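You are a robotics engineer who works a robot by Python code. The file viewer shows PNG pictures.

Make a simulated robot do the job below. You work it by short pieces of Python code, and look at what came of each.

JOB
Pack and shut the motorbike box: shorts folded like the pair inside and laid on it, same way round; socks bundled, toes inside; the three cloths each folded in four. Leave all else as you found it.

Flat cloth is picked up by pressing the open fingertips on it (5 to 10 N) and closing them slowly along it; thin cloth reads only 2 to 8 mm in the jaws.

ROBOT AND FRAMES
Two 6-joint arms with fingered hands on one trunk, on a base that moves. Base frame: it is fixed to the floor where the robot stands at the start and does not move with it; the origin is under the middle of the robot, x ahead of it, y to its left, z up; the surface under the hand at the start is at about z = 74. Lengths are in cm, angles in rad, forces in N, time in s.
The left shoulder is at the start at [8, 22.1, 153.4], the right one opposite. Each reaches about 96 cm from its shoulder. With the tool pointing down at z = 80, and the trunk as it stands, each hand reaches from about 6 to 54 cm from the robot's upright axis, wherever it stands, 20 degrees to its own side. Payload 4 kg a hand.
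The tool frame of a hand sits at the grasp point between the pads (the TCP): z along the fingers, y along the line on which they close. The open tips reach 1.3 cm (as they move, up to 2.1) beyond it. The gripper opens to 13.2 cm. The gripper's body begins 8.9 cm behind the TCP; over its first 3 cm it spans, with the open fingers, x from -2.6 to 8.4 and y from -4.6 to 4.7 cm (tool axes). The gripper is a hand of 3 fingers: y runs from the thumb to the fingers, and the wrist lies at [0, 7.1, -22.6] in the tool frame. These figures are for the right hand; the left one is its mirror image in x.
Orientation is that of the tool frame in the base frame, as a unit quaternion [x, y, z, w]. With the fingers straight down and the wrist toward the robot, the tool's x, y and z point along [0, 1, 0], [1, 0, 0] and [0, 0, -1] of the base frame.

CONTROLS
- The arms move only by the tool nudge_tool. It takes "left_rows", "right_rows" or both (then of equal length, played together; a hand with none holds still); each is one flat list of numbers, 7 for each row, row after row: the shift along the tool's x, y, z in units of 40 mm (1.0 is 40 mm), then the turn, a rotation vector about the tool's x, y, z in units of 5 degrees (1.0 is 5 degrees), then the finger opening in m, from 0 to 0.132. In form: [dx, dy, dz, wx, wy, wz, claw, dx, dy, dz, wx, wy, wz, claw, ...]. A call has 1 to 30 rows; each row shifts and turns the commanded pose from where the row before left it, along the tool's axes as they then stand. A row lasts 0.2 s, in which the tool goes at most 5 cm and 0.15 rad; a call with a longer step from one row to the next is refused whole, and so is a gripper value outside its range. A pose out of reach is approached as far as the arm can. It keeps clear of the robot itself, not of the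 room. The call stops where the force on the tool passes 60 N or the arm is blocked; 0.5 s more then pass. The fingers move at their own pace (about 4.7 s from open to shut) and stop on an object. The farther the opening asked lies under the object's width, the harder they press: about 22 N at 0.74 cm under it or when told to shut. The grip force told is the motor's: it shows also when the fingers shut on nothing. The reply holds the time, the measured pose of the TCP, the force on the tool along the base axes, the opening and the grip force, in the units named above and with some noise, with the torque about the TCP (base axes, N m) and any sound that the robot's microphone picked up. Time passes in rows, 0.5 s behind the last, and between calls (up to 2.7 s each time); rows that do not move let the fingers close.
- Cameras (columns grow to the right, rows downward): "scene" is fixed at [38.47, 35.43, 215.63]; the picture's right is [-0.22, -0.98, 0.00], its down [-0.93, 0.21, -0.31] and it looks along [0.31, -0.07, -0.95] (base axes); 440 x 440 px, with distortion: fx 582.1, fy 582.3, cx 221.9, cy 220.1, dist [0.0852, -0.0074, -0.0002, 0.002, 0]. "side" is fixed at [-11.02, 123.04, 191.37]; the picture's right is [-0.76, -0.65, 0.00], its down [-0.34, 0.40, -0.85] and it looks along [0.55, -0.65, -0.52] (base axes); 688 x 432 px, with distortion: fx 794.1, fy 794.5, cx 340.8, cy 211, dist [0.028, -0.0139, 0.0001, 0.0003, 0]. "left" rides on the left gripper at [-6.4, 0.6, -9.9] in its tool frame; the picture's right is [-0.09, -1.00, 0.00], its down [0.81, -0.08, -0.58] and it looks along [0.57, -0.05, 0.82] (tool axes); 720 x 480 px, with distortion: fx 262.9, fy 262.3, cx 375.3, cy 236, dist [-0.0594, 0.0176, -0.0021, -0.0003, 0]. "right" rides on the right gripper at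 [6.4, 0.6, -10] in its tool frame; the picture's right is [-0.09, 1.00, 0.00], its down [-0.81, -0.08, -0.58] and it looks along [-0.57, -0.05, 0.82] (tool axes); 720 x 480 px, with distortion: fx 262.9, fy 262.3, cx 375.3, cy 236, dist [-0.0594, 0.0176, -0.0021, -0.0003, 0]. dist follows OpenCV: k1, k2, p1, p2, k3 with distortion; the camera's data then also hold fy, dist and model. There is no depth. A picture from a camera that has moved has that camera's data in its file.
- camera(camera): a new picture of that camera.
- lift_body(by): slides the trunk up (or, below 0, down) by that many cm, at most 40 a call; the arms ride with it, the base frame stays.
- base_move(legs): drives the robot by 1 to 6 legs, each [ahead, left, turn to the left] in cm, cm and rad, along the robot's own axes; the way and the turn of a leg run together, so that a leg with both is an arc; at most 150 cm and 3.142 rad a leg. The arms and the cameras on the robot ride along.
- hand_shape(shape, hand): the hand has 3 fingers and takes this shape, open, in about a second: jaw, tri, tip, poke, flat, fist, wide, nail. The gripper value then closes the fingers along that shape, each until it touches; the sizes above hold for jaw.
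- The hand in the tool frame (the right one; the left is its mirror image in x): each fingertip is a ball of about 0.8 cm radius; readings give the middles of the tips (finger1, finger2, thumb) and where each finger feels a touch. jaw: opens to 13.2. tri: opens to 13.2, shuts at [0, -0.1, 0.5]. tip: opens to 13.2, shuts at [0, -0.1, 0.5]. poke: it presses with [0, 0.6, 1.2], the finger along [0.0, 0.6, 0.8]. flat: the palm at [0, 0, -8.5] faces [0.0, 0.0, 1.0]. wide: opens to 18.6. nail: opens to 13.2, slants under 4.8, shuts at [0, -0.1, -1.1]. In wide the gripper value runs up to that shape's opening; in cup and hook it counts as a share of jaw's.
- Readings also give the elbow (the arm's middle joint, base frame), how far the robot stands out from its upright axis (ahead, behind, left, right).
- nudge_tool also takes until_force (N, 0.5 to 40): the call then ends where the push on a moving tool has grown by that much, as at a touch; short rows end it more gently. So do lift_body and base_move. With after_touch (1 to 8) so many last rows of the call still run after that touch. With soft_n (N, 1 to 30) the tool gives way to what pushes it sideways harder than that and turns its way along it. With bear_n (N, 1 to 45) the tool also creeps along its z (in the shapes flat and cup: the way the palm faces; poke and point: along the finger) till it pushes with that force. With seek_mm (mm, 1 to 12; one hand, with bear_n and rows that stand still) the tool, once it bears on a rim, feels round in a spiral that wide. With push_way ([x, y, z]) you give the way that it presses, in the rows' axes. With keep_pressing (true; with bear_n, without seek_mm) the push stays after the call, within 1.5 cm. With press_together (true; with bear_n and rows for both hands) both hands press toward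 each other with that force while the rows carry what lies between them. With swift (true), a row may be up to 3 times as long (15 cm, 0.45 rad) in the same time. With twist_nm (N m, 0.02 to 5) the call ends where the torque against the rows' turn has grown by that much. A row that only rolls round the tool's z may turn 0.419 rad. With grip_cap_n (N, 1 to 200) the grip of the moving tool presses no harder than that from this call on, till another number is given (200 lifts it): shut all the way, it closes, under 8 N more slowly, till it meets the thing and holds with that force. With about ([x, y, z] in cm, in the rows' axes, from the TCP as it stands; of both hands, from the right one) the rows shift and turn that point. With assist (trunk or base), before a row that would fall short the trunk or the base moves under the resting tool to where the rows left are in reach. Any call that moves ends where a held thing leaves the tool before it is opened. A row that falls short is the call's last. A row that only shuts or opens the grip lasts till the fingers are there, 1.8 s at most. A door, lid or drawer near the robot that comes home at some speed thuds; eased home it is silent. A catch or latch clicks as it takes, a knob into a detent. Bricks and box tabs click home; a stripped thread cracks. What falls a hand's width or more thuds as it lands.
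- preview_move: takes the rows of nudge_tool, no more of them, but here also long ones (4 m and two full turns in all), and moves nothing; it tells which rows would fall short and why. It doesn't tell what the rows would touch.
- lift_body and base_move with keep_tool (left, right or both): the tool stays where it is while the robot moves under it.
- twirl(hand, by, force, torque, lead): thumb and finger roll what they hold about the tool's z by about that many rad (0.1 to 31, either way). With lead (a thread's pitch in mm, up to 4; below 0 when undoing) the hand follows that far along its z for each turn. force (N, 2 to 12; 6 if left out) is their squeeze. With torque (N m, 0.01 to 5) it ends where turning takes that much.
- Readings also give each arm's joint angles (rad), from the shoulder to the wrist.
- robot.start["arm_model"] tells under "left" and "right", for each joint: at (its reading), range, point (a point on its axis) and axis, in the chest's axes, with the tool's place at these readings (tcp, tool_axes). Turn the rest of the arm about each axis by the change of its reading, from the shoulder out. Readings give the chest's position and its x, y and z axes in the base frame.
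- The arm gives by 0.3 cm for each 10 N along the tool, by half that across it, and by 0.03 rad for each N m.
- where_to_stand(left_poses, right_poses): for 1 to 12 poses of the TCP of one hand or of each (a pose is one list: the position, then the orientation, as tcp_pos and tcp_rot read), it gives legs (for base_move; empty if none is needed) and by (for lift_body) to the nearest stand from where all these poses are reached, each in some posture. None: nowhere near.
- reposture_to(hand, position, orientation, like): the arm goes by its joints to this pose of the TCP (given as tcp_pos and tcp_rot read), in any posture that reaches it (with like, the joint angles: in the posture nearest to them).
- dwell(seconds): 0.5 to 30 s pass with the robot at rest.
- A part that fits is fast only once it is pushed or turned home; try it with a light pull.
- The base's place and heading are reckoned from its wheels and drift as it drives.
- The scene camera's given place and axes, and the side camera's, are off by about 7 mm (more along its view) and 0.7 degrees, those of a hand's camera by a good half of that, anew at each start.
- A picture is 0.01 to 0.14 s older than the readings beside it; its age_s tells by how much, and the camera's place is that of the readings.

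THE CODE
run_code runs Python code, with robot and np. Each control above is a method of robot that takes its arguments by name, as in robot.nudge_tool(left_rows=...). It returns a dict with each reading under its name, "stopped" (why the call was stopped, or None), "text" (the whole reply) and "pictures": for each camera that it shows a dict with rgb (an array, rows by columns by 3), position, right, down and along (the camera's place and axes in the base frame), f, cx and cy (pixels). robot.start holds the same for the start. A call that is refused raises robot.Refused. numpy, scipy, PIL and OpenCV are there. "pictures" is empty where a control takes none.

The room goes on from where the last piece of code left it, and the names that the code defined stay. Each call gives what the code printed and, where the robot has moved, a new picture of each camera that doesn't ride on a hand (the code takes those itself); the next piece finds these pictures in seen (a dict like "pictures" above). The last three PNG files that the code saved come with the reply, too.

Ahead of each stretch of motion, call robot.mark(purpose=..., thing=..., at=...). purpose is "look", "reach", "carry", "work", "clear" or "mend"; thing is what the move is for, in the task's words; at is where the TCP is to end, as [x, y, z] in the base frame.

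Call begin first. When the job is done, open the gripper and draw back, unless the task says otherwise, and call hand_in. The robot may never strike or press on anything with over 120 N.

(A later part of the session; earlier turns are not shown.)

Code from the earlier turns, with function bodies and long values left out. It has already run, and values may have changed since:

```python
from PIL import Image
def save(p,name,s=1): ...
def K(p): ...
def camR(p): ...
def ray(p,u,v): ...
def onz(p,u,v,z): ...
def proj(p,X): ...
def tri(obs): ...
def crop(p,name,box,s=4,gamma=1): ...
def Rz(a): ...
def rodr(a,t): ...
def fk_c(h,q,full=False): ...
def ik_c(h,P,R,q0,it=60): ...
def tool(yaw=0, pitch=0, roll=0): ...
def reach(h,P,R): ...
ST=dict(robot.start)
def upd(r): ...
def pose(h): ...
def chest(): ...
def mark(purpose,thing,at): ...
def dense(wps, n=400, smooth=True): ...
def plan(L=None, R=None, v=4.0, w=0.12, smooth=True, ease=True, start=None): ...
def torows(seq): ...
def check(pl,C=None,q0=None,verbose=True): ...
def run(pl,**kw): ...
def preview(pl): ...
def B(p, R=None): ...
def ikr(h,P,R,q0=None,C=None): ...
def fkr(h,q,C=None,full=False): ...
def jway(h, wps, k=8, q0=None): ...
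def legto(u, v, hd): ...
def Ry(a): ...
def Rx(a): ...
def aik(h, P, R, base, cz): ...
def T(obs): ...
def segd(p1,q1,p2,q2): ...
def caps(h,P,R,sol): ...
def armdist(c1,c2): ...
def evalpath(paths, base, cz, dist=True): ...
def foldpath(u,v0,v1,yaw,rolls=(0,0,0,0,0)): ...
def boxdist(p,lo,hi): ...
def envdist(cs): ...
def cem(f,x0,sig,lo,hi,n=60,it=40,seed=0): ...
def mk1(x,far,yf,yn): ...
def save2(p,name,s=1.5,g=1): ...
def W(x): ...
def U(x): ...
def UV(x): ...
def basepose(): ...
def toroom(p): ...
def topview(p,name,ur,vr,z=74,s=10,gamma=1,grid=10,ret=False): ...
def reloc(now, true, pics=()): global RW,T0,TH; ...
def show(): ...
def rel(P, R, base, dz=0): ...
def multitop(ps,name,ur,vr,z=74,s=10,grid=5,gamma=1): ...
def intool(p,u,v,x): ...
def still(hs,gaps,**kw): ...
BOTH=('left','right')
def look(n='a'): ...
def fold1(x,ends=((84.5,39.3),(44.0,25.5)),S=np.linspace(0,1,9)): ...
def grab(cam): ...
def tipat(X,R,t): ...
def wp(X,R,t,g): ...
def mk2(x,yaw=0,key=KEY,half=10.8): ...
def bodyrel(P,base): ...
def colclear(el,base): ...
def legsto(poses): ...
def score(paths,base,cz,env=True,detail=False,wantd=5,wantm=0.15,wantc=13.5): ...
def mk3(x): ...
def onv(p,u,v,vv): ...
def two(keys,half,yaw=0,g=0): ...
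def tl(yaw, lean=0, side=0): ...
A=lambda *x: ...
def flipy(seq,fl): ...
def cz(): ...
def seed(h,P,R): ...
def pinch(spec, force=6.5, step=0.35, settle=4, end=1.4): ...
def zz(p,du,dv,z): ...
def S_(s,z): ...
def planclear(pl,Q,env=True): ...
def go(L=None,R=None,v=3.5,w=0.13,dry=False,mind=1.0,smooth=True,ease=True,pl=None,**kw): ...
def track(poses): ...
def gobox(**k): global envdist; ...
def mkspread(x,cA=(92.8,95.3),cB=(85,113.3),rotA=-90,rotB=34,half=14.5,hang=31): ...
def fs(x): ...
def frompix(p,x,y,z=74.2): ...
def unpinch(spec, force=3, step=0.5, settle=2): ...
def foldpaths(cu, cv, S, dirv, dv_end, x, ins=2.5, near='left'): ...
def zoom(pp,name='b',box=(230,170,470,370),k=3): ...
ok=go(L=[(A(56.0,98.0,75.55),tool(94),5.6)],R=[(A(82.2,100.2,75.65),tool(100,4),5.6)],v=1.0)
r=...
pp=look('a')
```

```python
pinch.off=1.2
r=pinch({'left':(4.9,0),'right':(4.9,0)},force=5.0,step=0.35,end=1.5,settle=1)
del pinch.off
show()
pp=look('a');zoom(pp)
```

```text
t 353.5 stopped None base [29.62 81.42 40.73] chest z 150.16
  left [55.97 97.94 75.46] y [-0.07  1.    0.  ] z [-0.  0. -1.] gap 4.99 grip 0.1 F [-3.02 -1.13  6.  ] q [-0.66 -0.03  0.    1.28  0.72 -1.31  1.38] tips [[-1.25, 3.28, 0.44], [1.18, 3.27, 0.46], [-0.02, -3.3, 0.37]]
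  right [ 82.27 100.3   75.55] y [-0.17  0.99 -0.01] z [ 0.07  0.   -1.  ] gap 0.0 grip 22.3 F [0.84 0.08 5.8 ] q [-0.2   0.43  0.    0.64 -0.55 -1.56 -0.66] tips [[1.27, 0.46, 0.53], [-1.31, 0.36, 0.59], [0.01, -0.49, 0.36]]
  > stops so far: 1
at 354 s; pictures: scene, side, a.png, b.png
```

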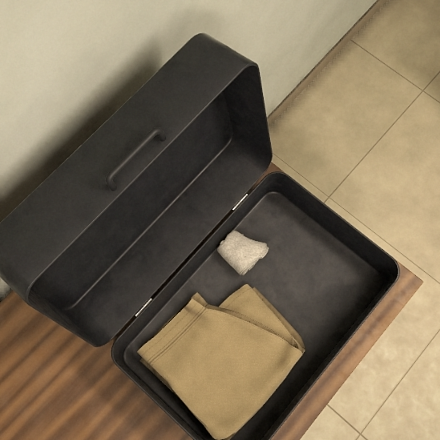

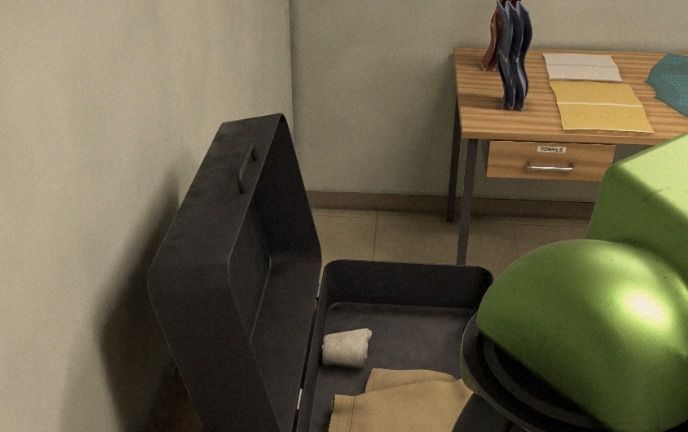

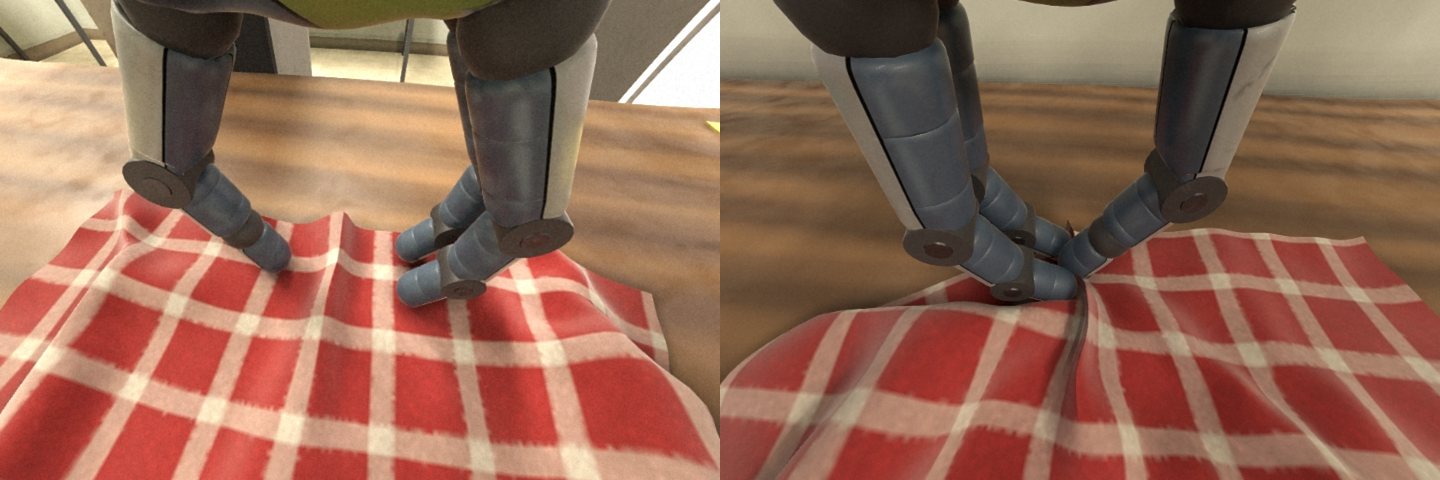

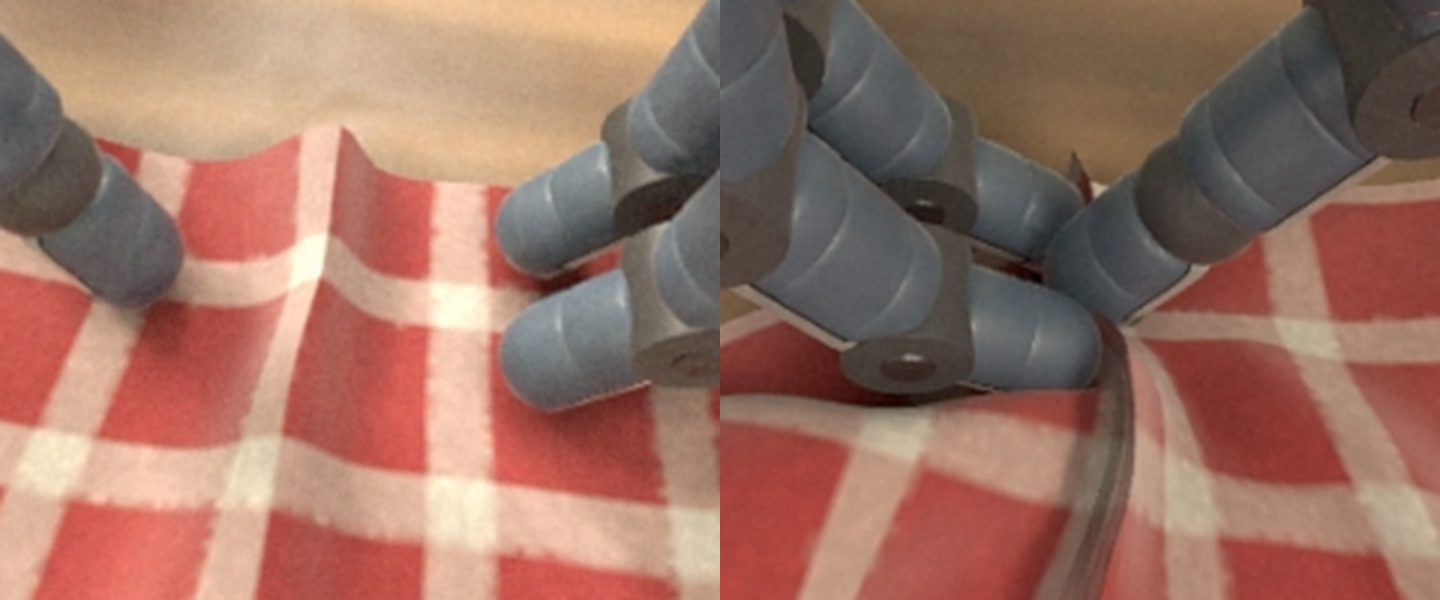

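```python
ok=go(L=[(A(56.0,98.0,76.2),tool(94),6.0)],R=[(A(82.1,100.3,77.5),tool(100,5),0)],v=1.0,ease=False)
show()
pp=look('a');zoom(pp)
```

```text
2 rows {'left': (array([-0.65, -0.04,  0.  ,  1.32,  0.72, -1.34,  1.39]), 0.02), 'right': (array([-0.21,  0.37,  0.  ,  0.82, -0.55, -1.66, -0.7 ]), 0.09)}
(box, column, lowest) {'left': (77.4, 21.4, 75.5), 'right': (63.9, 35.3, 75.6)} arm-arm start 7.6 min after 7.3
t 354.6 stopped None base [29.62 81.42 40.73] chest z 150.16
  left [55.97 98.01 75.99] y [-0.07  1.    0.  ] z [ 0.  0. -1.] gap 6.02 grip 0.0 F [-2.82 -0.26  1.2 ] q [-0.66 -0.04  0.    1.3   0.72 -1.32  1.39] tips [[-1.2, 3.66, 0.52], [1.22, 3.84, 0.51], [-0.09, -3.87, 0.38]]
  right [ 82.08 100.25  77.28] y [-0.17  0.98 -0.02] z [ 0.08 -0.   -1.  ] gap 0.0 grip 21.7 F [ 0.24 -0.33  0.1 ] q [-0.21  0.37  0.    0.8  -0.55 -1.64 -0.7 ] tips [[1.27, 0.46, 0.53], [-1.31, 0.36, 0.59], [0.01, -0.49, 0.36]]
  > stops so far: 1
at 355 s; pictures: scene, side, a.png, b.png
```

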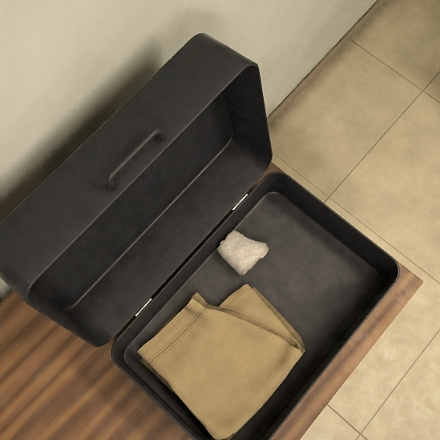

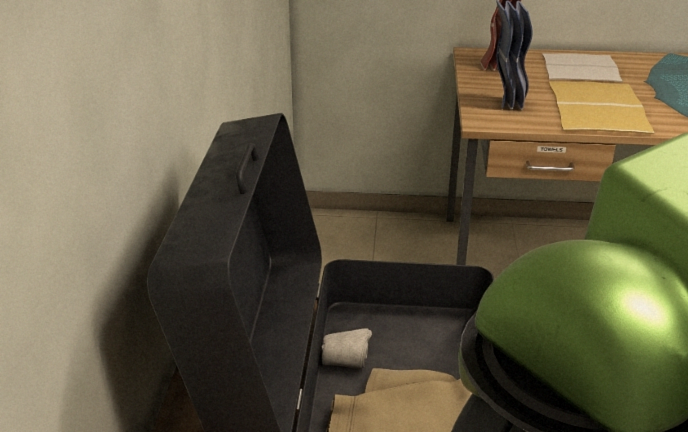

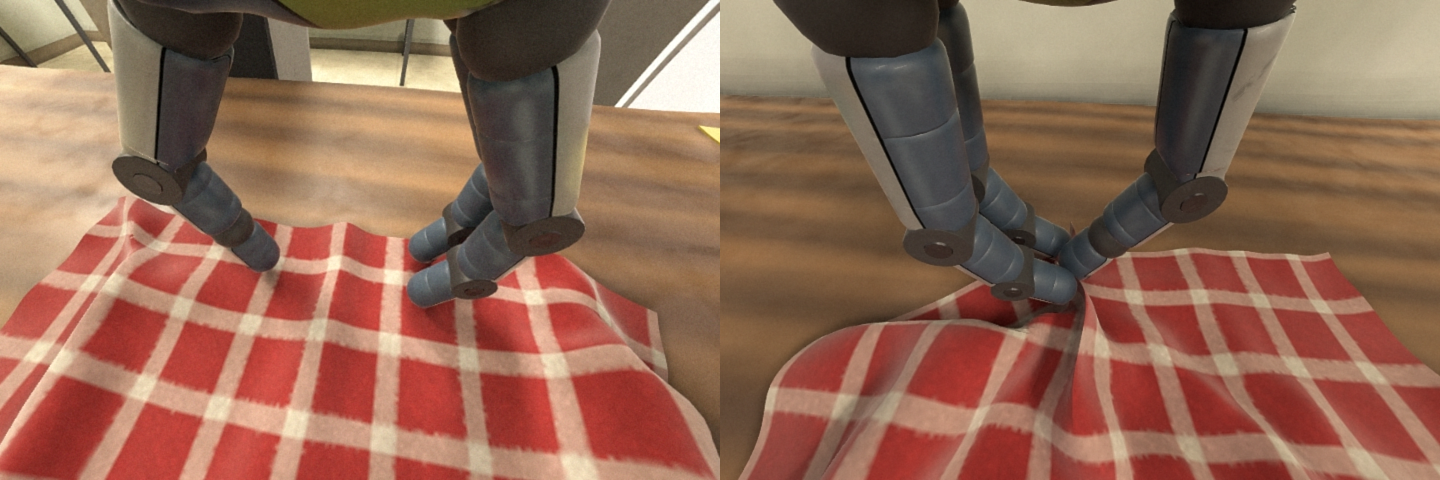

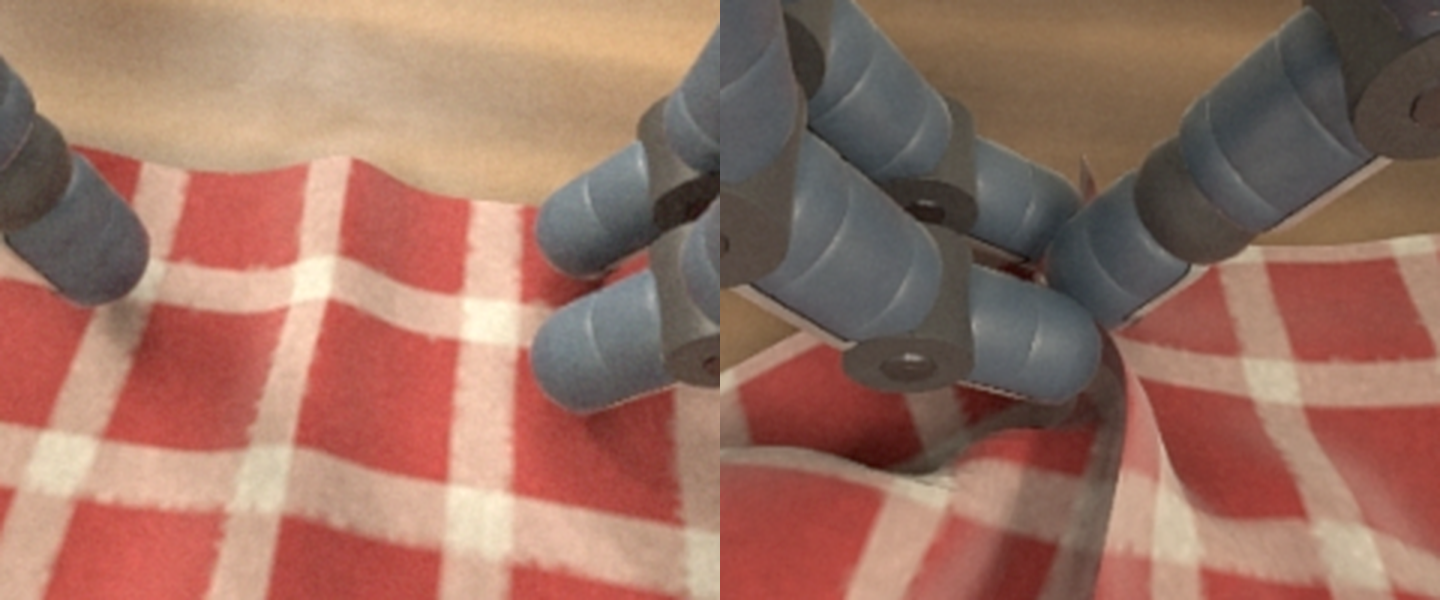

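```python
ok=go(L=[(A(56.0,98.0,75.52),tool(94),6.0)],v=1.0,ease=False)
rows=[[0,0,0,0,0,0,.06]]*2+[[0,0.005*(-1)**i,0,0,0,0,g/100] for i,g in enumerate((5.65,5.3,4.95))]
r=upd(robot.nudge_tool(left_rows=[float(x) for q in rows for x in q],bear_n=6.5));show()
if not r['stopped'] and ST['left_finger_gap']<5.4:
    pinch.off=1.5
    r=pinch({'left':(4.95,0)},force=5.0,step=0.35,end=1.5,settle=0)
    del pinch.off
    show()
pp=look('a');zoom(pp)
```

```text
1 rows {'left': (array([-0.65, -0.03,  0.  ,  1.29,  0.73, -1.32,  1.38]), 0.02)}
(box, column, lowest) {'left': (77.5, 21.4, 75.5)} arm-arm start 7.4 min after 7.4
t 358.7 stopped None base [29.62 81.42 40.73] chest z 150.16
  left [55.97 98.04 75.46] y [-0.07  1.    0.  ] z [ 0.  0. -1.] gap 5.28 grip 8.7 F [-2.37 -0.51  6.8 ] q [-0.66 -0.03  0.    1.28  0.73 -1.31  1.37] tips [[-1.13, 3.57, 0.52], [1.22, 3.39, 0.47], [0.06, -3.49, 0.36]]
  right [ 82.06 100.21  77.29] y [-0.17  0.98 -0.02] z [ 0.08 -0.   -1.  ] gap 0.0 grip 21.9 F [ 0.08 -0.06  0.  ] q [-0.21  0.37  0.    0.8  -0.55 -1.64 -0.7 ] tips [[1.27, 0.46, 0.53], [-1.31, 0.36, 0.59], [0.01, -0.49, 0.36]]
  > stops so far: 1
t 359.7 stopped stopped in row 2 (left hand): the held thing left the tool; the commanded pose is now the measured one base [29.62 81.42 40.61] chest z 150.17
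  left [55.97 98.01 75.48] y [-0.07  1.    0.  ] z [ 0.  0. -1.] gap 4.37 grip 0.1 F [-2.9  -1.62  7.8 ] q [-0.66 -0.03  0.    1.28  0.72 -1.31  1.37] tips [[-1.19, 2.97, 0.48], [1.16, 3.09, 0.52], [-0.01, -3.1, 0.45]]
  right [ 82.04 100.18  77.29] y [-0.17  0.98 -0.02] z [ 0.08 -0.   -1.  ] gap 0.0 grip 21.7 F [ 0.03 -0.28 -0.1 ] q [-0.21  0.37  0.    0.8  -0.55 -1.64 -0.7 ] tips [[1.27, 0.46, 0.53], [-1.31, 0.36, 0.59], [0.01, -0.49, 0.36]]
  > stops so far: 1
  > stopped in row 2 (left hand): the held thing left the tool; the commanded pose is now the measured one
at 360 s; pictures: scene, side, a.png, b.png
```

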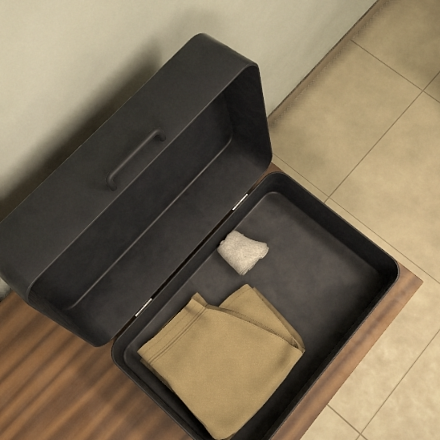

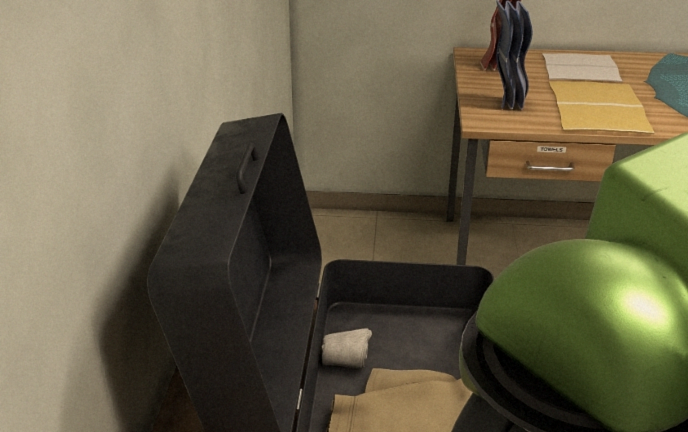

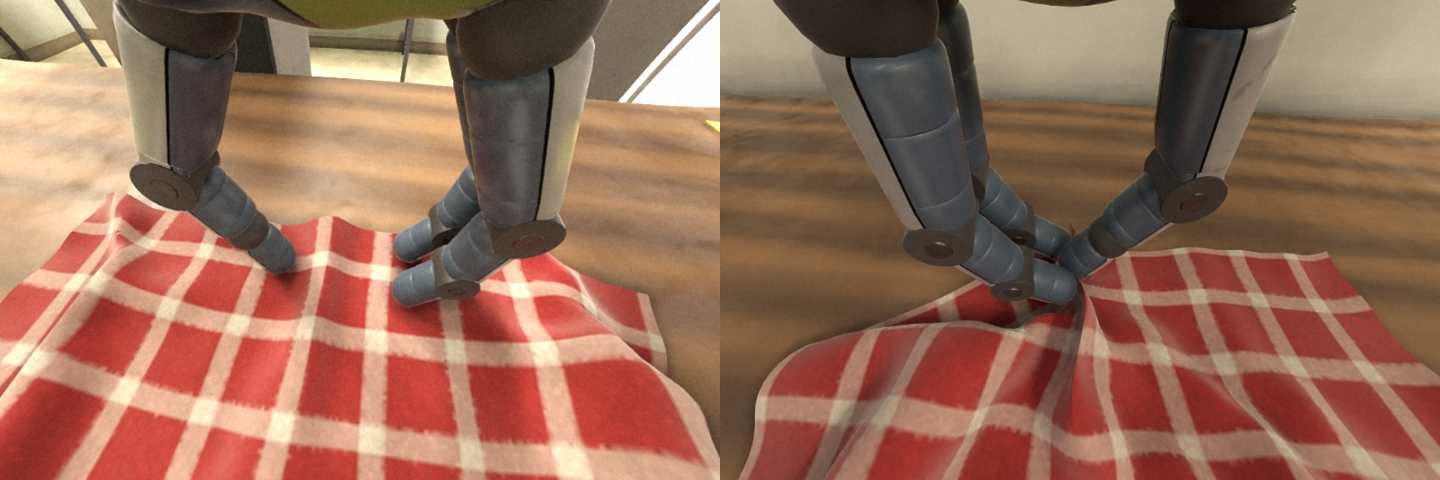

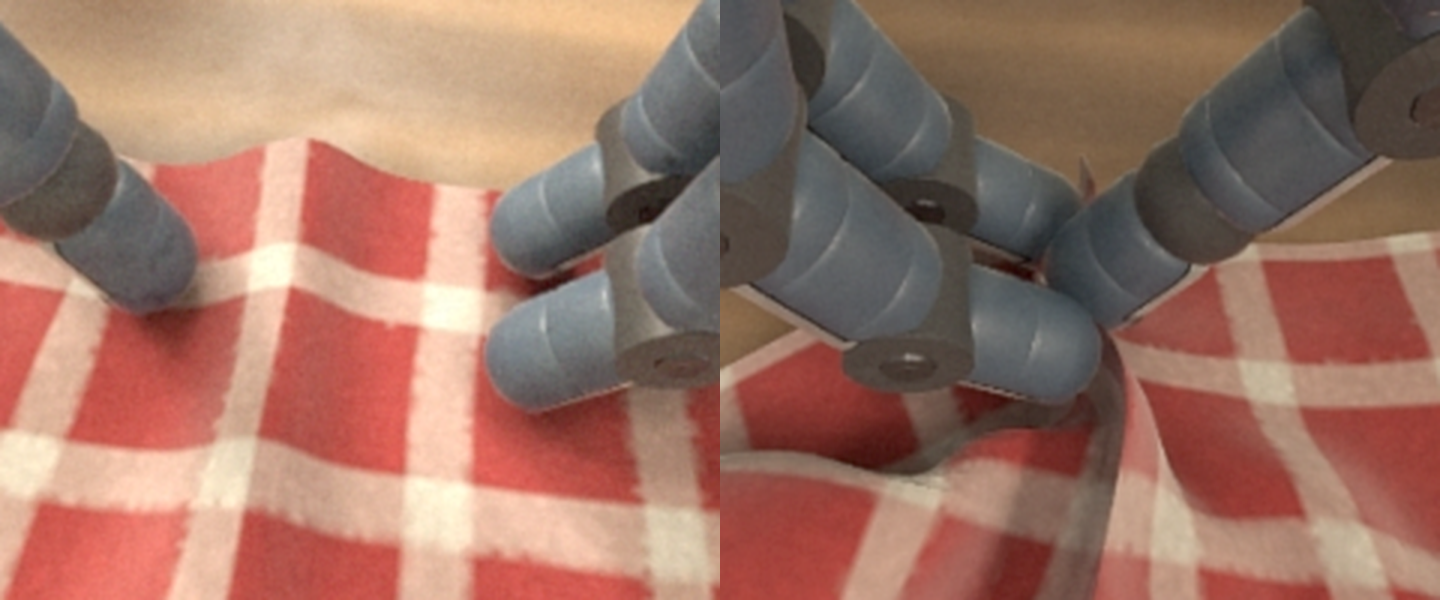

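```python
s4,s5,s6=[frompix(pp['left'],x,y,z) for x,y,z in((258,260,74.3),(321.7,258.3,75.0),(383,271.7,74.3))]
print(s4,s5,s6)
vc=(s4[1]+s6[1])/2+0.5
def pinch2(hs,g0,force=6.0,settle=3,**kw):
    off=np.mean([UV(ST[h+'_force'])[2] for h in hs]) if not hasattr(pinch2,'off') else pinch2.off
    rows=[[0,0,0,0,0,0,g0/100]]*settle+[[0,0,0,0,0,0,0.]]*2
    return upd(robot.nudge_tool(**{h+'_rows':[float(x) for q in rows for x in q] for h in hs},bear_n=float(np.clip(force+off,3,11)),**kw))
ok=go(L=[(A(56.0,98.0,76.3),tl(94,1),4.4),(A(56.0,vc,76.4),tl(94,1.5),6.0)],v=0.5,ease=False)
ok=go(L=[(A(56.0,vc,75.52),tl(94,1.5),6.0)],v=1.0,ease=False);show()
pinch2.off=1.4
r=pinch2(['left'],6.0,force=5.5)
del pinch2.off
show();pp=look('a');zoom(pp)
```

```text
[56.23 93.74 74.3 ] [56.01 97.01 75.  ] [55.85 99.96 74.3 ]
3 rows {'left': (array([-0.69, -0.04,  0.  ,  1.33,  0.7 , -1.32,  1.43]), 0.02)}
(box, column, lowest) {'left': (76.6, 21.2, 75.5)} arm-arm start 7.4 min after 6.8
1 rows {'left': (array([-0.69, -0.04,  0.  ,  1.3 ,  0.7 , -1.3 ,  1.41]), 0.03)}
(box, column, lowest) {'left': (76.6, 21.3, 75.5)} arm-arm start 6.8 min after 7.1
t 361.6 stopped None base [29.62 81.42 40.73] chest z 150.16
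  left [55.96 97.35 75.59] y [-0.07  1.    0.03] z [-0.    0.03 -1.  ] gap 5.95 grip 0.1 F [-2.93 -0.56  2.7 ] q [-0.7  -0.04  0.    1.29  0.7  -1.29  1.42] tips [[-1.18, 3.79, 0.53], [1.26, 3.81, 0.57], [-0.03, -3.86, 0.34]]
  right [ 82.06 100.21  77.29] y [-0.17  0.98 -0.02] z [ 0.08 -0.   -1.  ] gap 0.0 grip 22.3 F [-0.1  -0.44 -0.1 ] q [-0.21  0.37  0.    0.8  -0.55 -1.64 -0.7 ] tips [[1.27, 0.46, 0.53], [-1.31, 0.36, 0.59], [0.01, -0.49, 0.36]]
  > stops so far: 1
t 365.5 stopped None base [29.63 81.43 40.73] chest z 150.15
  left [56.06 97.37 75.58] y [-0.07  1.    0.03] z [ 0.    0.03 -1.  ] gap 0.0 grip 21.9 F [-2.44 -1.22  4.7 ] q [-0.69 -0.03  0.    1.29  0.7  -1.29  1.41] tips [[-1.16, 0.19, 0.59], [1.18, 0.13, 0.61], [-0.06, -1.1, 0.49]]
  right [ 82.06 100.21  77.29] y [-0.17  0.98 -0.02] z [ 0.08 -0.   -1.  ] gap 0.0 grip 22.0 F [-0.33 -0.24  0.2 ] q [-0.21  0.37  0.    0.8  -0.55 -1.64 -0.7 ] tips [[1.27, 0.46, 0.53], [-1.31, 0.36, 0.59], [0.01, -0.49, 0.36]]
  > stops so far: 1
at 366 s; pictures: scene, side, a.png, b.png
```

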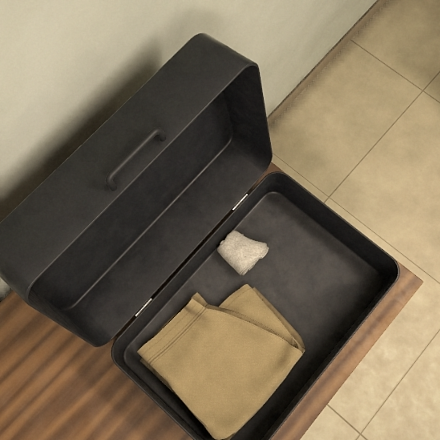

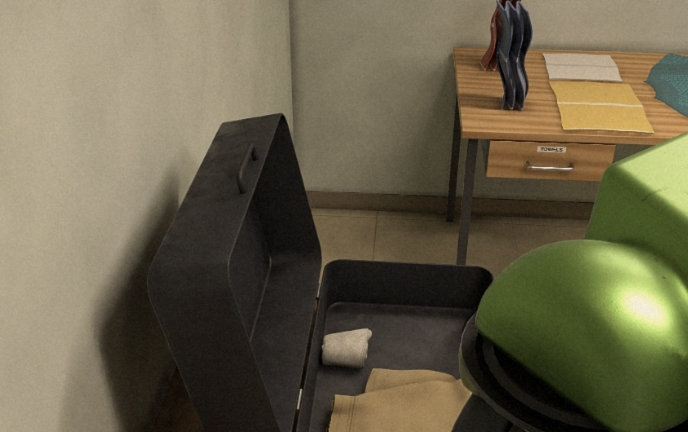

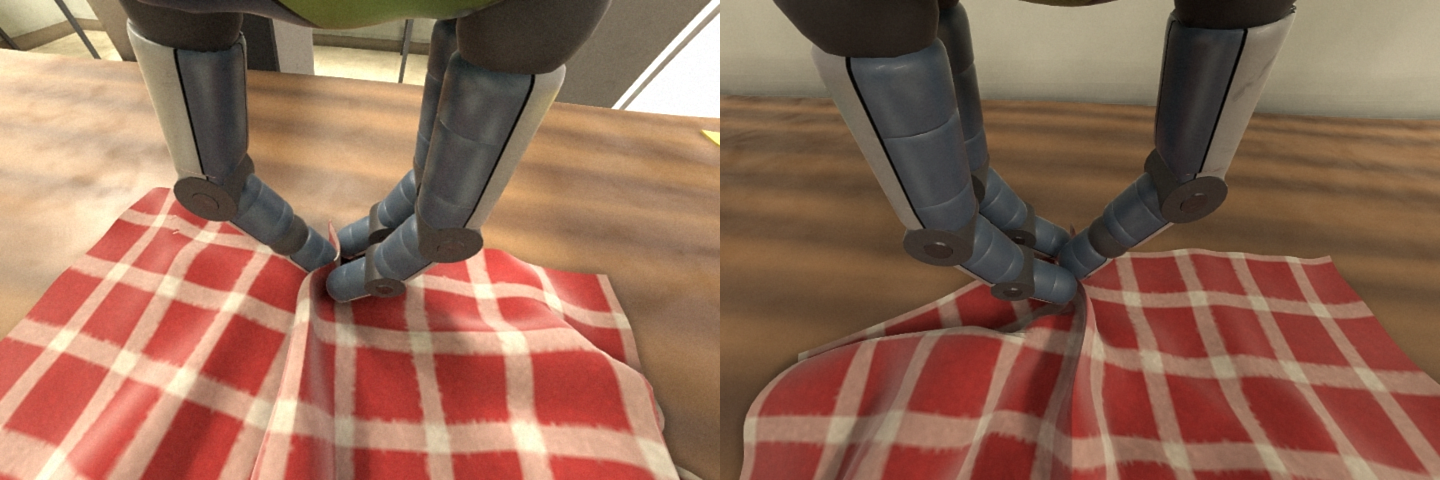

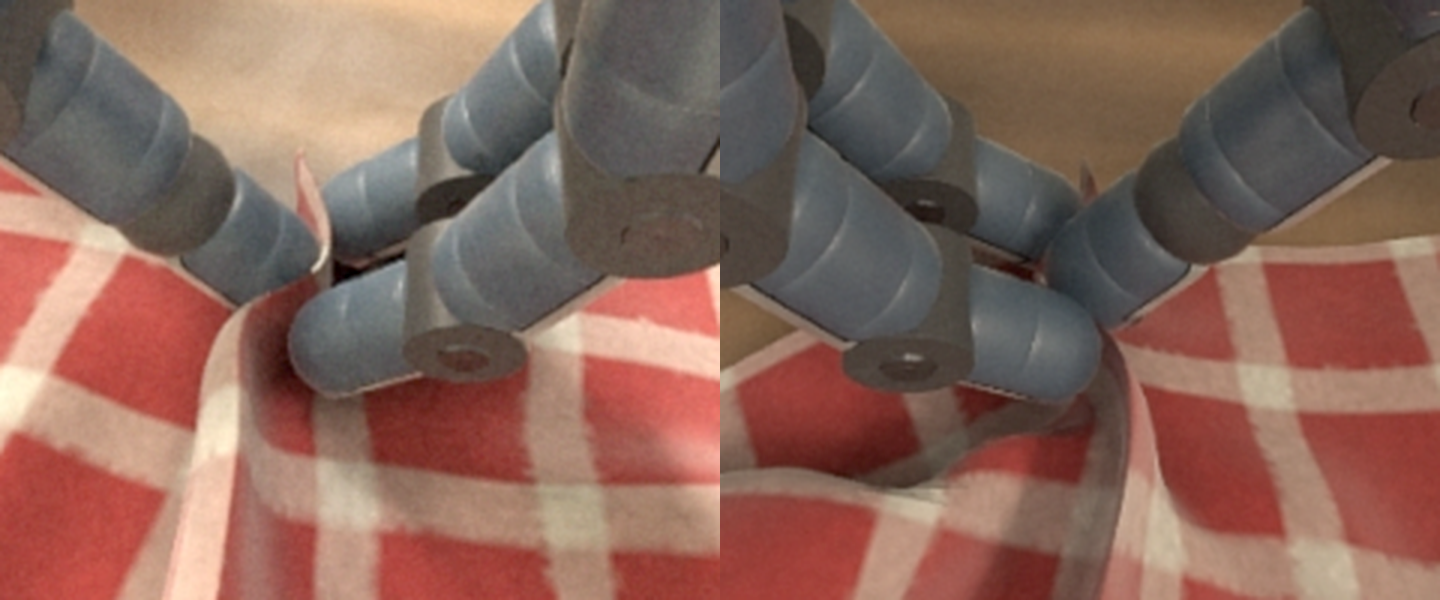

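```python
Ls=[(A(55.9,99,81),tool(92,0,6),0),(A(55.3,109,93.5),tool(90,2,18),0)]
Rs=[(A(82.2,100.5,81.5),tool(96,9,6),0),(A(82.0,109,93.5),tool(90,16,18),0)]
mark('work','red cloth: first fold',(55.3,109,93.5))
ok=go(L=Ls,R=Rs,v=2.5)
show();pp=look('a')
```

```text
10 rows {'left': (array([-0.54, -0.12,  0.  ,  1.94,  0.4 , -1.84,  1.49]), 0.1), 'right': (array([-0.29,  0.24,  0.  ,  1.5 , -0.43, -1.93, -0.55]), 0.15)}
(box, column, lowest) {'left': (76.5, 19.8, 75.6), 'right': (60.3, 29.4, 77.3)} arm-arm start 7.0 min after 5.0
t 368.1 stopped None base [29.62 81.42 40.73] chest z 150.16
  left [ 55.27 109.06  93.38] y [0.   0.95 0.31] z [ 0.04  0.31 -0.95] gap 0.0 grip 21.8 F [-0.74 -0.42  0.5 ] q [-0.54 -0.12  0.    1.94  0.4  -1.83  1.48] tips [[-1.25, 0.09, 0.57], [1.25, 0.09, 0.53], [0.03, -0.99, 0.47]]
  right [ 81.96 109.03  93.46] y [-0.    0.95  0.31] z [ 0.28  0.3  -0.91] gap 0.0 grip 21.6 F [0.06 1.64 1.  ] q [-0.29  0.23  0.    1.5  -0.43 -1.93 -0.54] tips [[1.27, 0.46, 0.53], [-1.19, 0.42, 0.48], [0.01, -0.49, 0.36]]
  > stops so far: 1
at 369 s; pictures: scene, side, a.png
```

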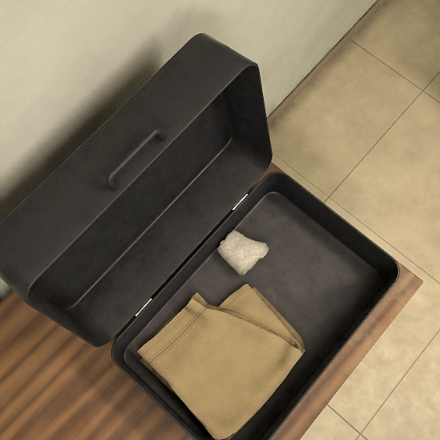

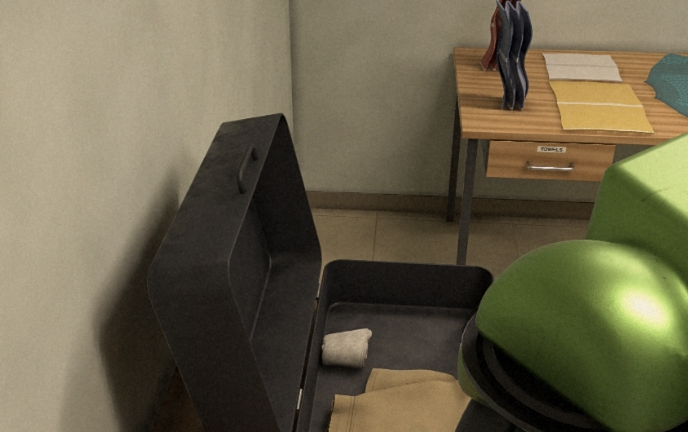

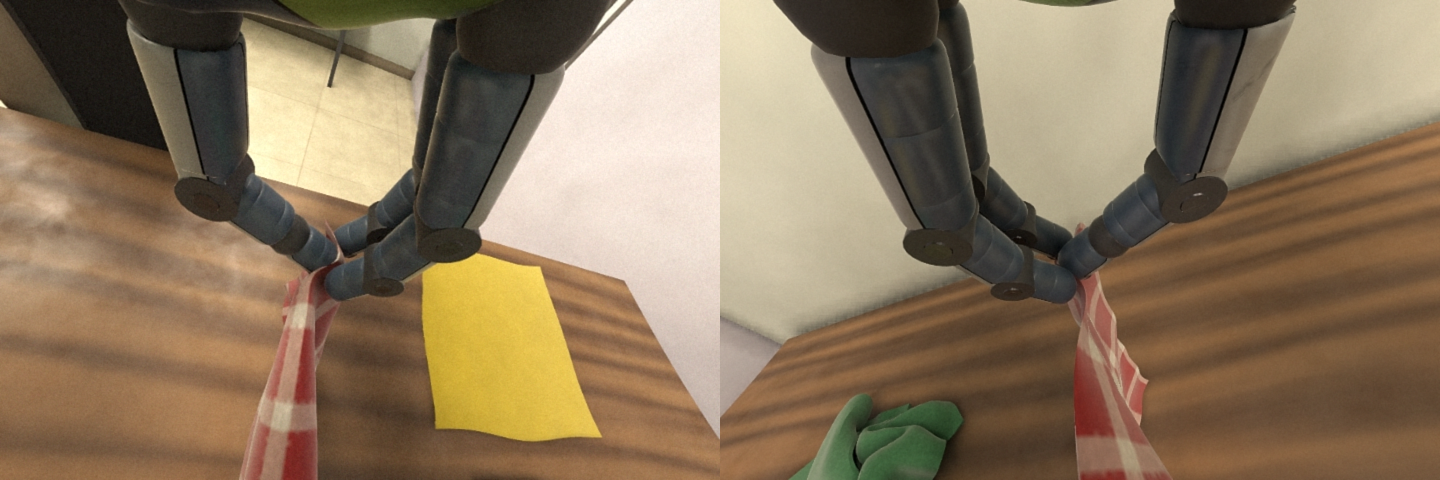

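```python
keys=[(106,90,18),(99.5,82.5,19),(94.5,78,20),(91,76.3,20)]
Ls=[(A(55.3,v,z),tool(90,p,r_),0) for (v,z,r_),p in zip(keys,(2,3,4,4))]
Rs=[(A(82.0,v,z),tool(90,p,r_),0) for (v,z,r_),p in zip(keys,(15,12,8,6))]
mark('work','red cloth: first fold',(55.3,91,76.3))
ok=go(L=Ls,R=Rs,v=2.2)
show();p1=look('a')
if ok:
    mark('clear','red cloth',(55.3,91,83))
    go(L=[(A(55.3,90.7,76.7),tool(90,4,20),3.2)],R=[(A(82,90.7,76.7),tool(90,6,20),3.2)],v=0.12,ease=False)
    go(L=[(A(55.3,89.8,80),tool(90,4,20),4),(A(56,91,86),tool(95,4,12),5)],R=[(A(82,89.8,80),tool(90,6,20),4),(A(80,89,86),tool(100,6,12),5)],v=2.5)
    show()
pp=look('b');multitop([pp['left'],pp['right']],'c.png',(48,92),(80,115),z=74.4,s=18)
```

```text
13 rows {'left': (array([-1.1 , -0.03,  0.  ,  1.34,  0.33, -1.14,  1.81]), 0.06), 'right': (array([ 0.1 , -0.01,  0.  ,  1.31, -0.34, -1.45, -0.85]), 0.05)}
(box, column, lowest) {'left': (66.9, 19.7, 76.3), 'right': (55.6, 23.9, 76.3)} arm-arm start 5.8 min after 4.6
t 373.1 stopped None base [29.62 81.42 40.73] chest z 150.16
  left [55.27 91.03 76.28] y [0.01 0.94 0.34] z [ 0.07  0.34 -0.94] gap 0.0 grip 21.4 F [-0.91 -0.16  1.2 ] q [-1.1  -0.03  0.    1.33  0.33 -1.14  1.81] tips [[-1.25, 0.09, 0.57], [1.25, 0.09, 0.53], [0.03, -0.99, 0.47]]
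  right [81.99 90.94 76.32] y [0.01 0.94 0.35] z [ 0.1   0.34 -0.93] gap 0.0 grip 22.1 F [-0.39  1.1   1.7 ] q [ 0.11 -0.    0.    1.31 -0.33 -1.45 -0.85] tips [[1.27, 0.46, 0.53], [-1.19, 0.42, 0.48], [0.01, -0.49, 0.36]]
  > stops so far: 1
5 rows {'left': (array([-1.11, -0.03,  0.  ,  1.36,  0.33, -1.15,  1.82]), 0.0), 'right': (array([ 0.11, -0.01,  0.  ,  1.33, -0.34, -1.46, -0.86]), 0.0)}
(box, column, lowest) {'left': (66.6, 20.4, 76.3), 'right': (55.3, 23.6, 76.3)} arm-arm start 4.7 min after 4.4
5 rows {'left': (array([-1.01, -0.12,  0.  ,  1.72,  0.44, -1.35,  1.88]), 0.11), 'right': (array([ 0.02, -0.11,  0.  ,  1.71, -0.51, -1.74, -1.04]), 0.1)}
(box, column, lowest) {'left': (65.8, 20.1, 76.6), 'right': (53.3, 20.1, 76.7)} arm-arm start 4.5 min after 3.2
t 377.4 stopped None base [29.62 81.42 40.73] chest z 150.16
  left [55.99 91.03 86.08] y [-0.08  0.98  0.2 ] z [ 0.07  0.21 -0.98] gap 4.9 grip 0.0 F [-1.38 -1.19  0.9 ] q [-1.01 -0.12  0.    1.71  0.44 -1.35  1.87] tips [[-1.23, 3.29, 0.48], [1.24, 3.26, 0.52], [-0.01, -3.38, 0.48]]
  right [79.95 89.03 86.01] y [-0.17  0.97  0.18] z [ 0.1   0.2  -0.97] gap 5.06 grip 0.0 F [-0.88  0.34  1.  ] q [ 0.02 -0.11  0.    1.7  -0.51 -1.74 -1.04] tips [[1.22, 3.3, 0.46], [-1.19, 3.34, 0.54], [-0.04, -3.42, 0.38]]
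  > stops so far: 1
at 377 s; pictures: scene, side, a.png, b.png, c.png
```

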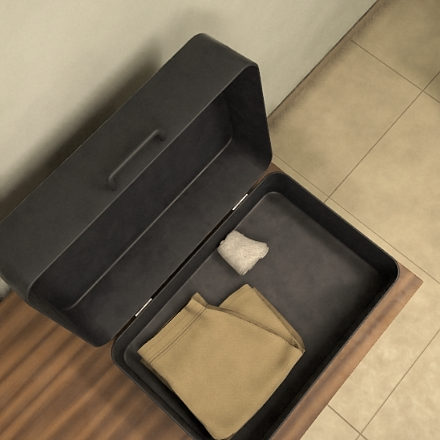

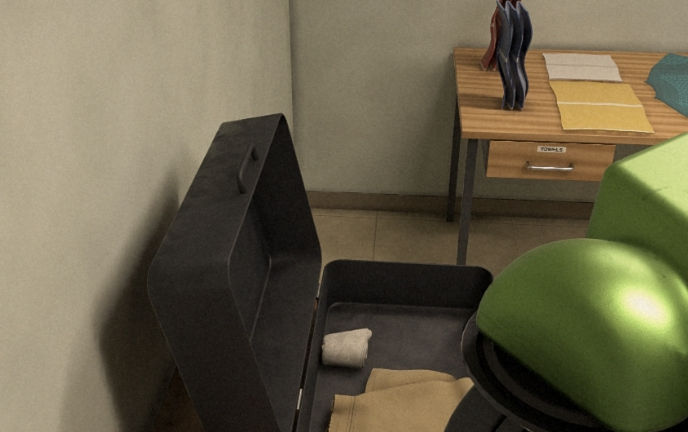

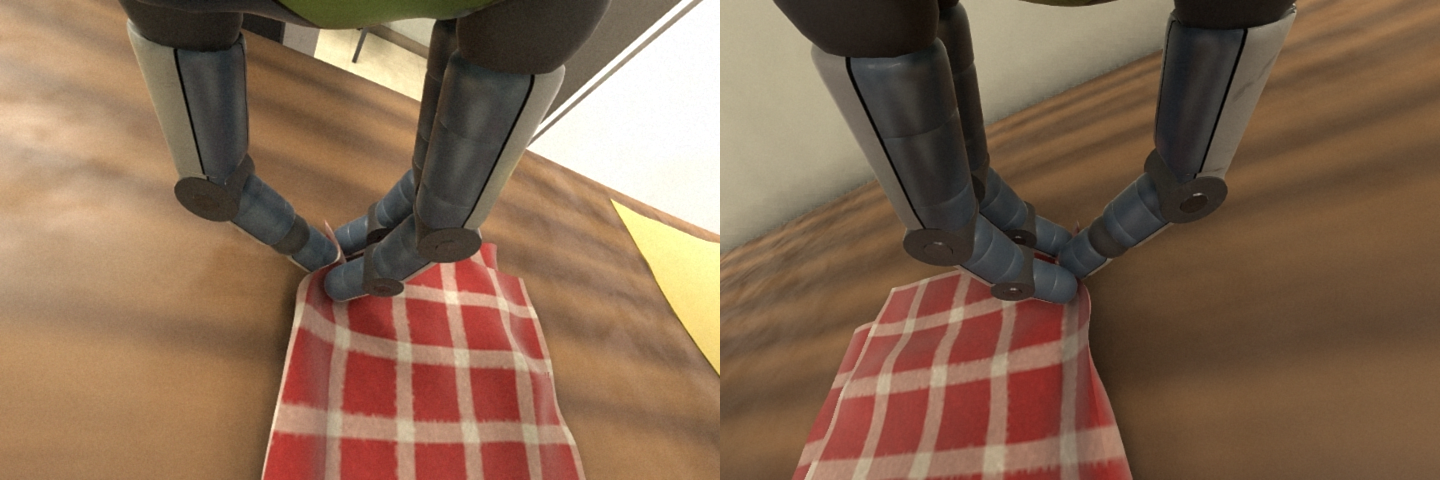

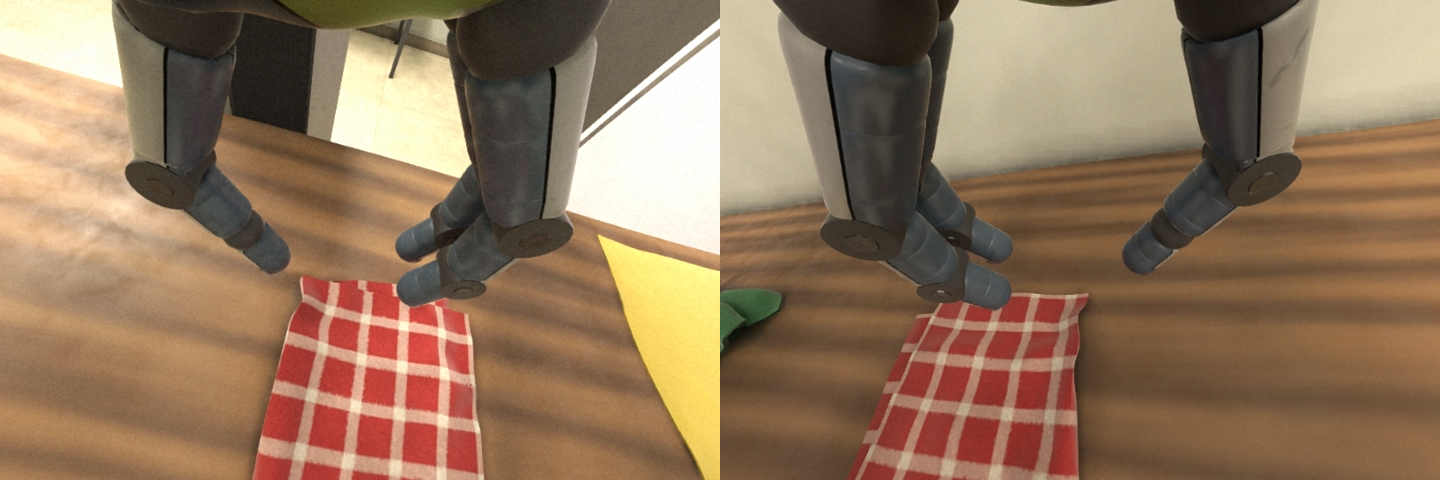

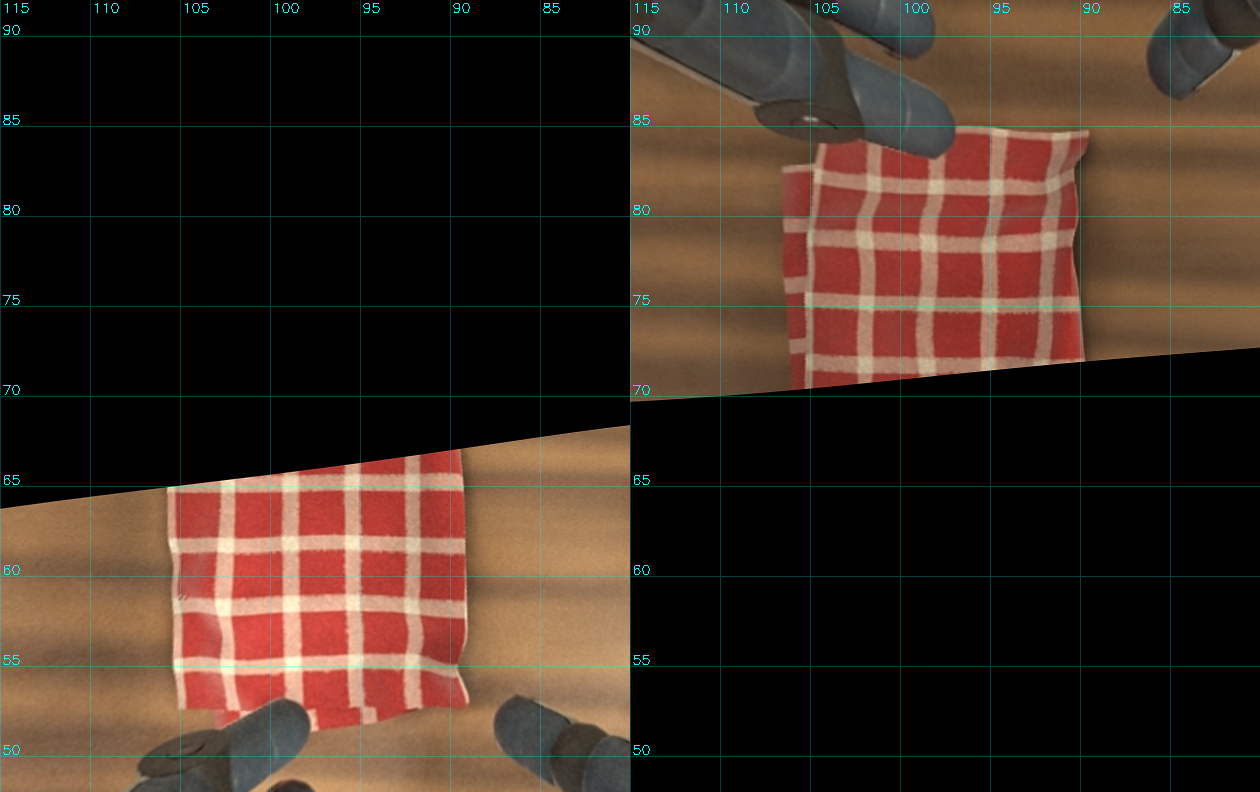

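```python
envsolid=envdist
WALLS=[([40.8,-42.5,70],[42,15.4,87]),([77,-42.5,70],[79,15.4,87]),([40.8,-42.5,70],[79,-41,87]),([40.8,14.3,70],[79,15.4,87]),([79,-43,84],[101,15.5,126])]
def envopen(cs):
    m=99
    for a,b,r in cs[1:]:
        p=a+(b-a)*np.linspace(0,1,6)[:,None]
        for lo_,hi_ in WALLS: m=min(m,(boxdist(p,lo_,hi_)-r).min())
    return m
def bal(yaw,side,g=4.0,h='right'):
    # tool with side lean, tilted about x so that thumb and lowest finger touch together; returns R and tip drop under the TCP
    best=None
    for ln in np.arange(-8,8,.1):
        R=tl(yaw,ln,side);f=min((R@[sx,g/2+.85,.53])[2] for sx in(1.2,-1.2));t=(R@[0,-g/2-.9,.39])[2]
        if best is None or abs(f-t)<best[0]: best=(abs(f-t),R,-t+0.8,ln)
    return best[1],best[2],best[3]
for s in(0,5,10): print(s,bal(180,s)[1:],bal(180,s)[0][:,2].round(2))
def p2paths(x):
    return {'left':[(A(68,102.8,75.8),tool(180,-2,-x[0])),(A(x[2],x[3]+5.4,94),tool(180,x[4],-x[0]+x[5])),(A(x[2],x[3]+5.4,99),tool(180,x[4],-x[0]+x[5]))],
            'right':[(A(68.5,92,75.8),tool(180,-2,x[1])),(A(x[2],x[3]-5.4,94),tool(180,x[4],x[1]+x[5])),(A(x[2],x[3]-5.4,99),tool(180,x[4],x[1]+x[5]))]}
f=lambda x:score(p2paths(x),basepose(),cz(),env=False,wantm=0.15,wantc=12.5,wantd=2.5)+0.01*np.abs(x[[0,1,4,5]]).sum()+0.004*(x[0]**2+x[1]**2)
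c,x=cem(f,[8,5,68,97,10,0],[3,3,3,4,5,5],[0,0,58,85,-20,-20],[15,15,75,110,25,20],n=50,it=20)
d=score(p2paths(x),basepose(),cz(),env=False,detail=True);print(round(c,2),x.round(1),np.round([d[1],d[2],d[5]],2))
for h in BOTH: print(h,np.round(d[4][h],2)[:,[0,1,3,4,5,6]].tolist())
def boxpaths(x,un=52.3,zf=76.5):
    # x: lean far, lean near, roll high, roll low, yaw
    P={'left':[],'right':[]}
    for v,z,k in[(-39.5,106,0),(-40,93,0),(-31,82,.6),(-24,zf,1)]:
        r_=x[2]*(1-k)+x[3]*k
        P['left'].append((A(un+10.8,v,z),tool(90+x[4],-x[0],r_)));P['right'].append((A(un,v,z),tool(90+x[4],x[1],r_)))
    return P
envdist=envopen
f=lambda x:score(boxpaths(x[4:]),x[:3],x[3],env=True,wantm=0.15,wantc=12.5,wantd=2.5)+0.005*np.abs(x[[4,5,6,8]]).sum()+0.01*abs(x[7]+15)+0.01*abs(x[3]-156)
c,x=cem(f,[24,8,-50,155,10,2,-5,-15,0],[4,8,10,3,3,3,5,5,3],[5,-20,-90,140,0,-5,-25,-25,-5],[27,40,0,158,20,15,20,0,5],n=60,it=25)
d=score(boxpaths(x[4:]),x[:3],x[3],env=True,detail=True);print(round(c,2),x.round(1),np.round([d[1],d[2],d[3],d[5]],2))
for h in BOTH: print(h,np.round(d[4][h],2)[:,[0,1,3,4,5,6]].tolist())
```

```text
0 (np.float64(1.2607368976573539), np.float64(1.3999999999999666)) [-0.02  0.   -1.  ]
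5 (np.float64(1.3096145335885692), np.float64(2.399999999999963)) [-0.04 -0.09 -1.  ]
10 (np.float64(1.3553874689131964), np.float64(3.3999999999999595)) [-0.06 -0.17 -0.98]
0.66 [ 11.5   0.9  68.8 109.8  -0.   -0. ] [ 0.15  2.74 16.54]
left [[-0.61, 0.17, 1.05, 0.4, -0.6, 2.85], [-0.33, 0.16, 1.6, 0.43, -1.17, 2.78], [-0.33, 0.18, 1.72, 0.41, -1.3, 2.84]]
right [[-0.34, -0.27, 1.53, -0.68, -1.0, -1.79], [-0.52, -0.05, 1.86, -0.65, -1.54, -1.97], [-0.52, -0.02, 1.98, -0.65, -1.65, -2.06]]
0.49 [ 26.9  12.9 -49.1 156.6  14.6  -2.8  -5.2 -14.3   2.4] [ 0.16  2.49  1.8  26.96]
left [[-0.35, 0.5, 1.24, 0.48, -1.07, 2.82], [-0.35, 0.6, 0.68, 0.69, -0.69, 2.5], [-0.27, 0.43, 0.58, 1.19, -0.54, 1.89], [-0.18, 0.35, 0.46, 1.58, -0.59, 1.39]]
right [[-0.31, 0.18, 1.72, -0.66, -1.46, -2.26], [-0.3, 0.18, 1.35, -0.72, -1.17, -2.02], [-0.53, 0.16, 1.01, -0.98, -1.09, -1.5], [-0.74, 0.27, 0.63, -1.11, -1.13, -1.11]]
at 377 s; pictures: none, as the robot has not moved
```

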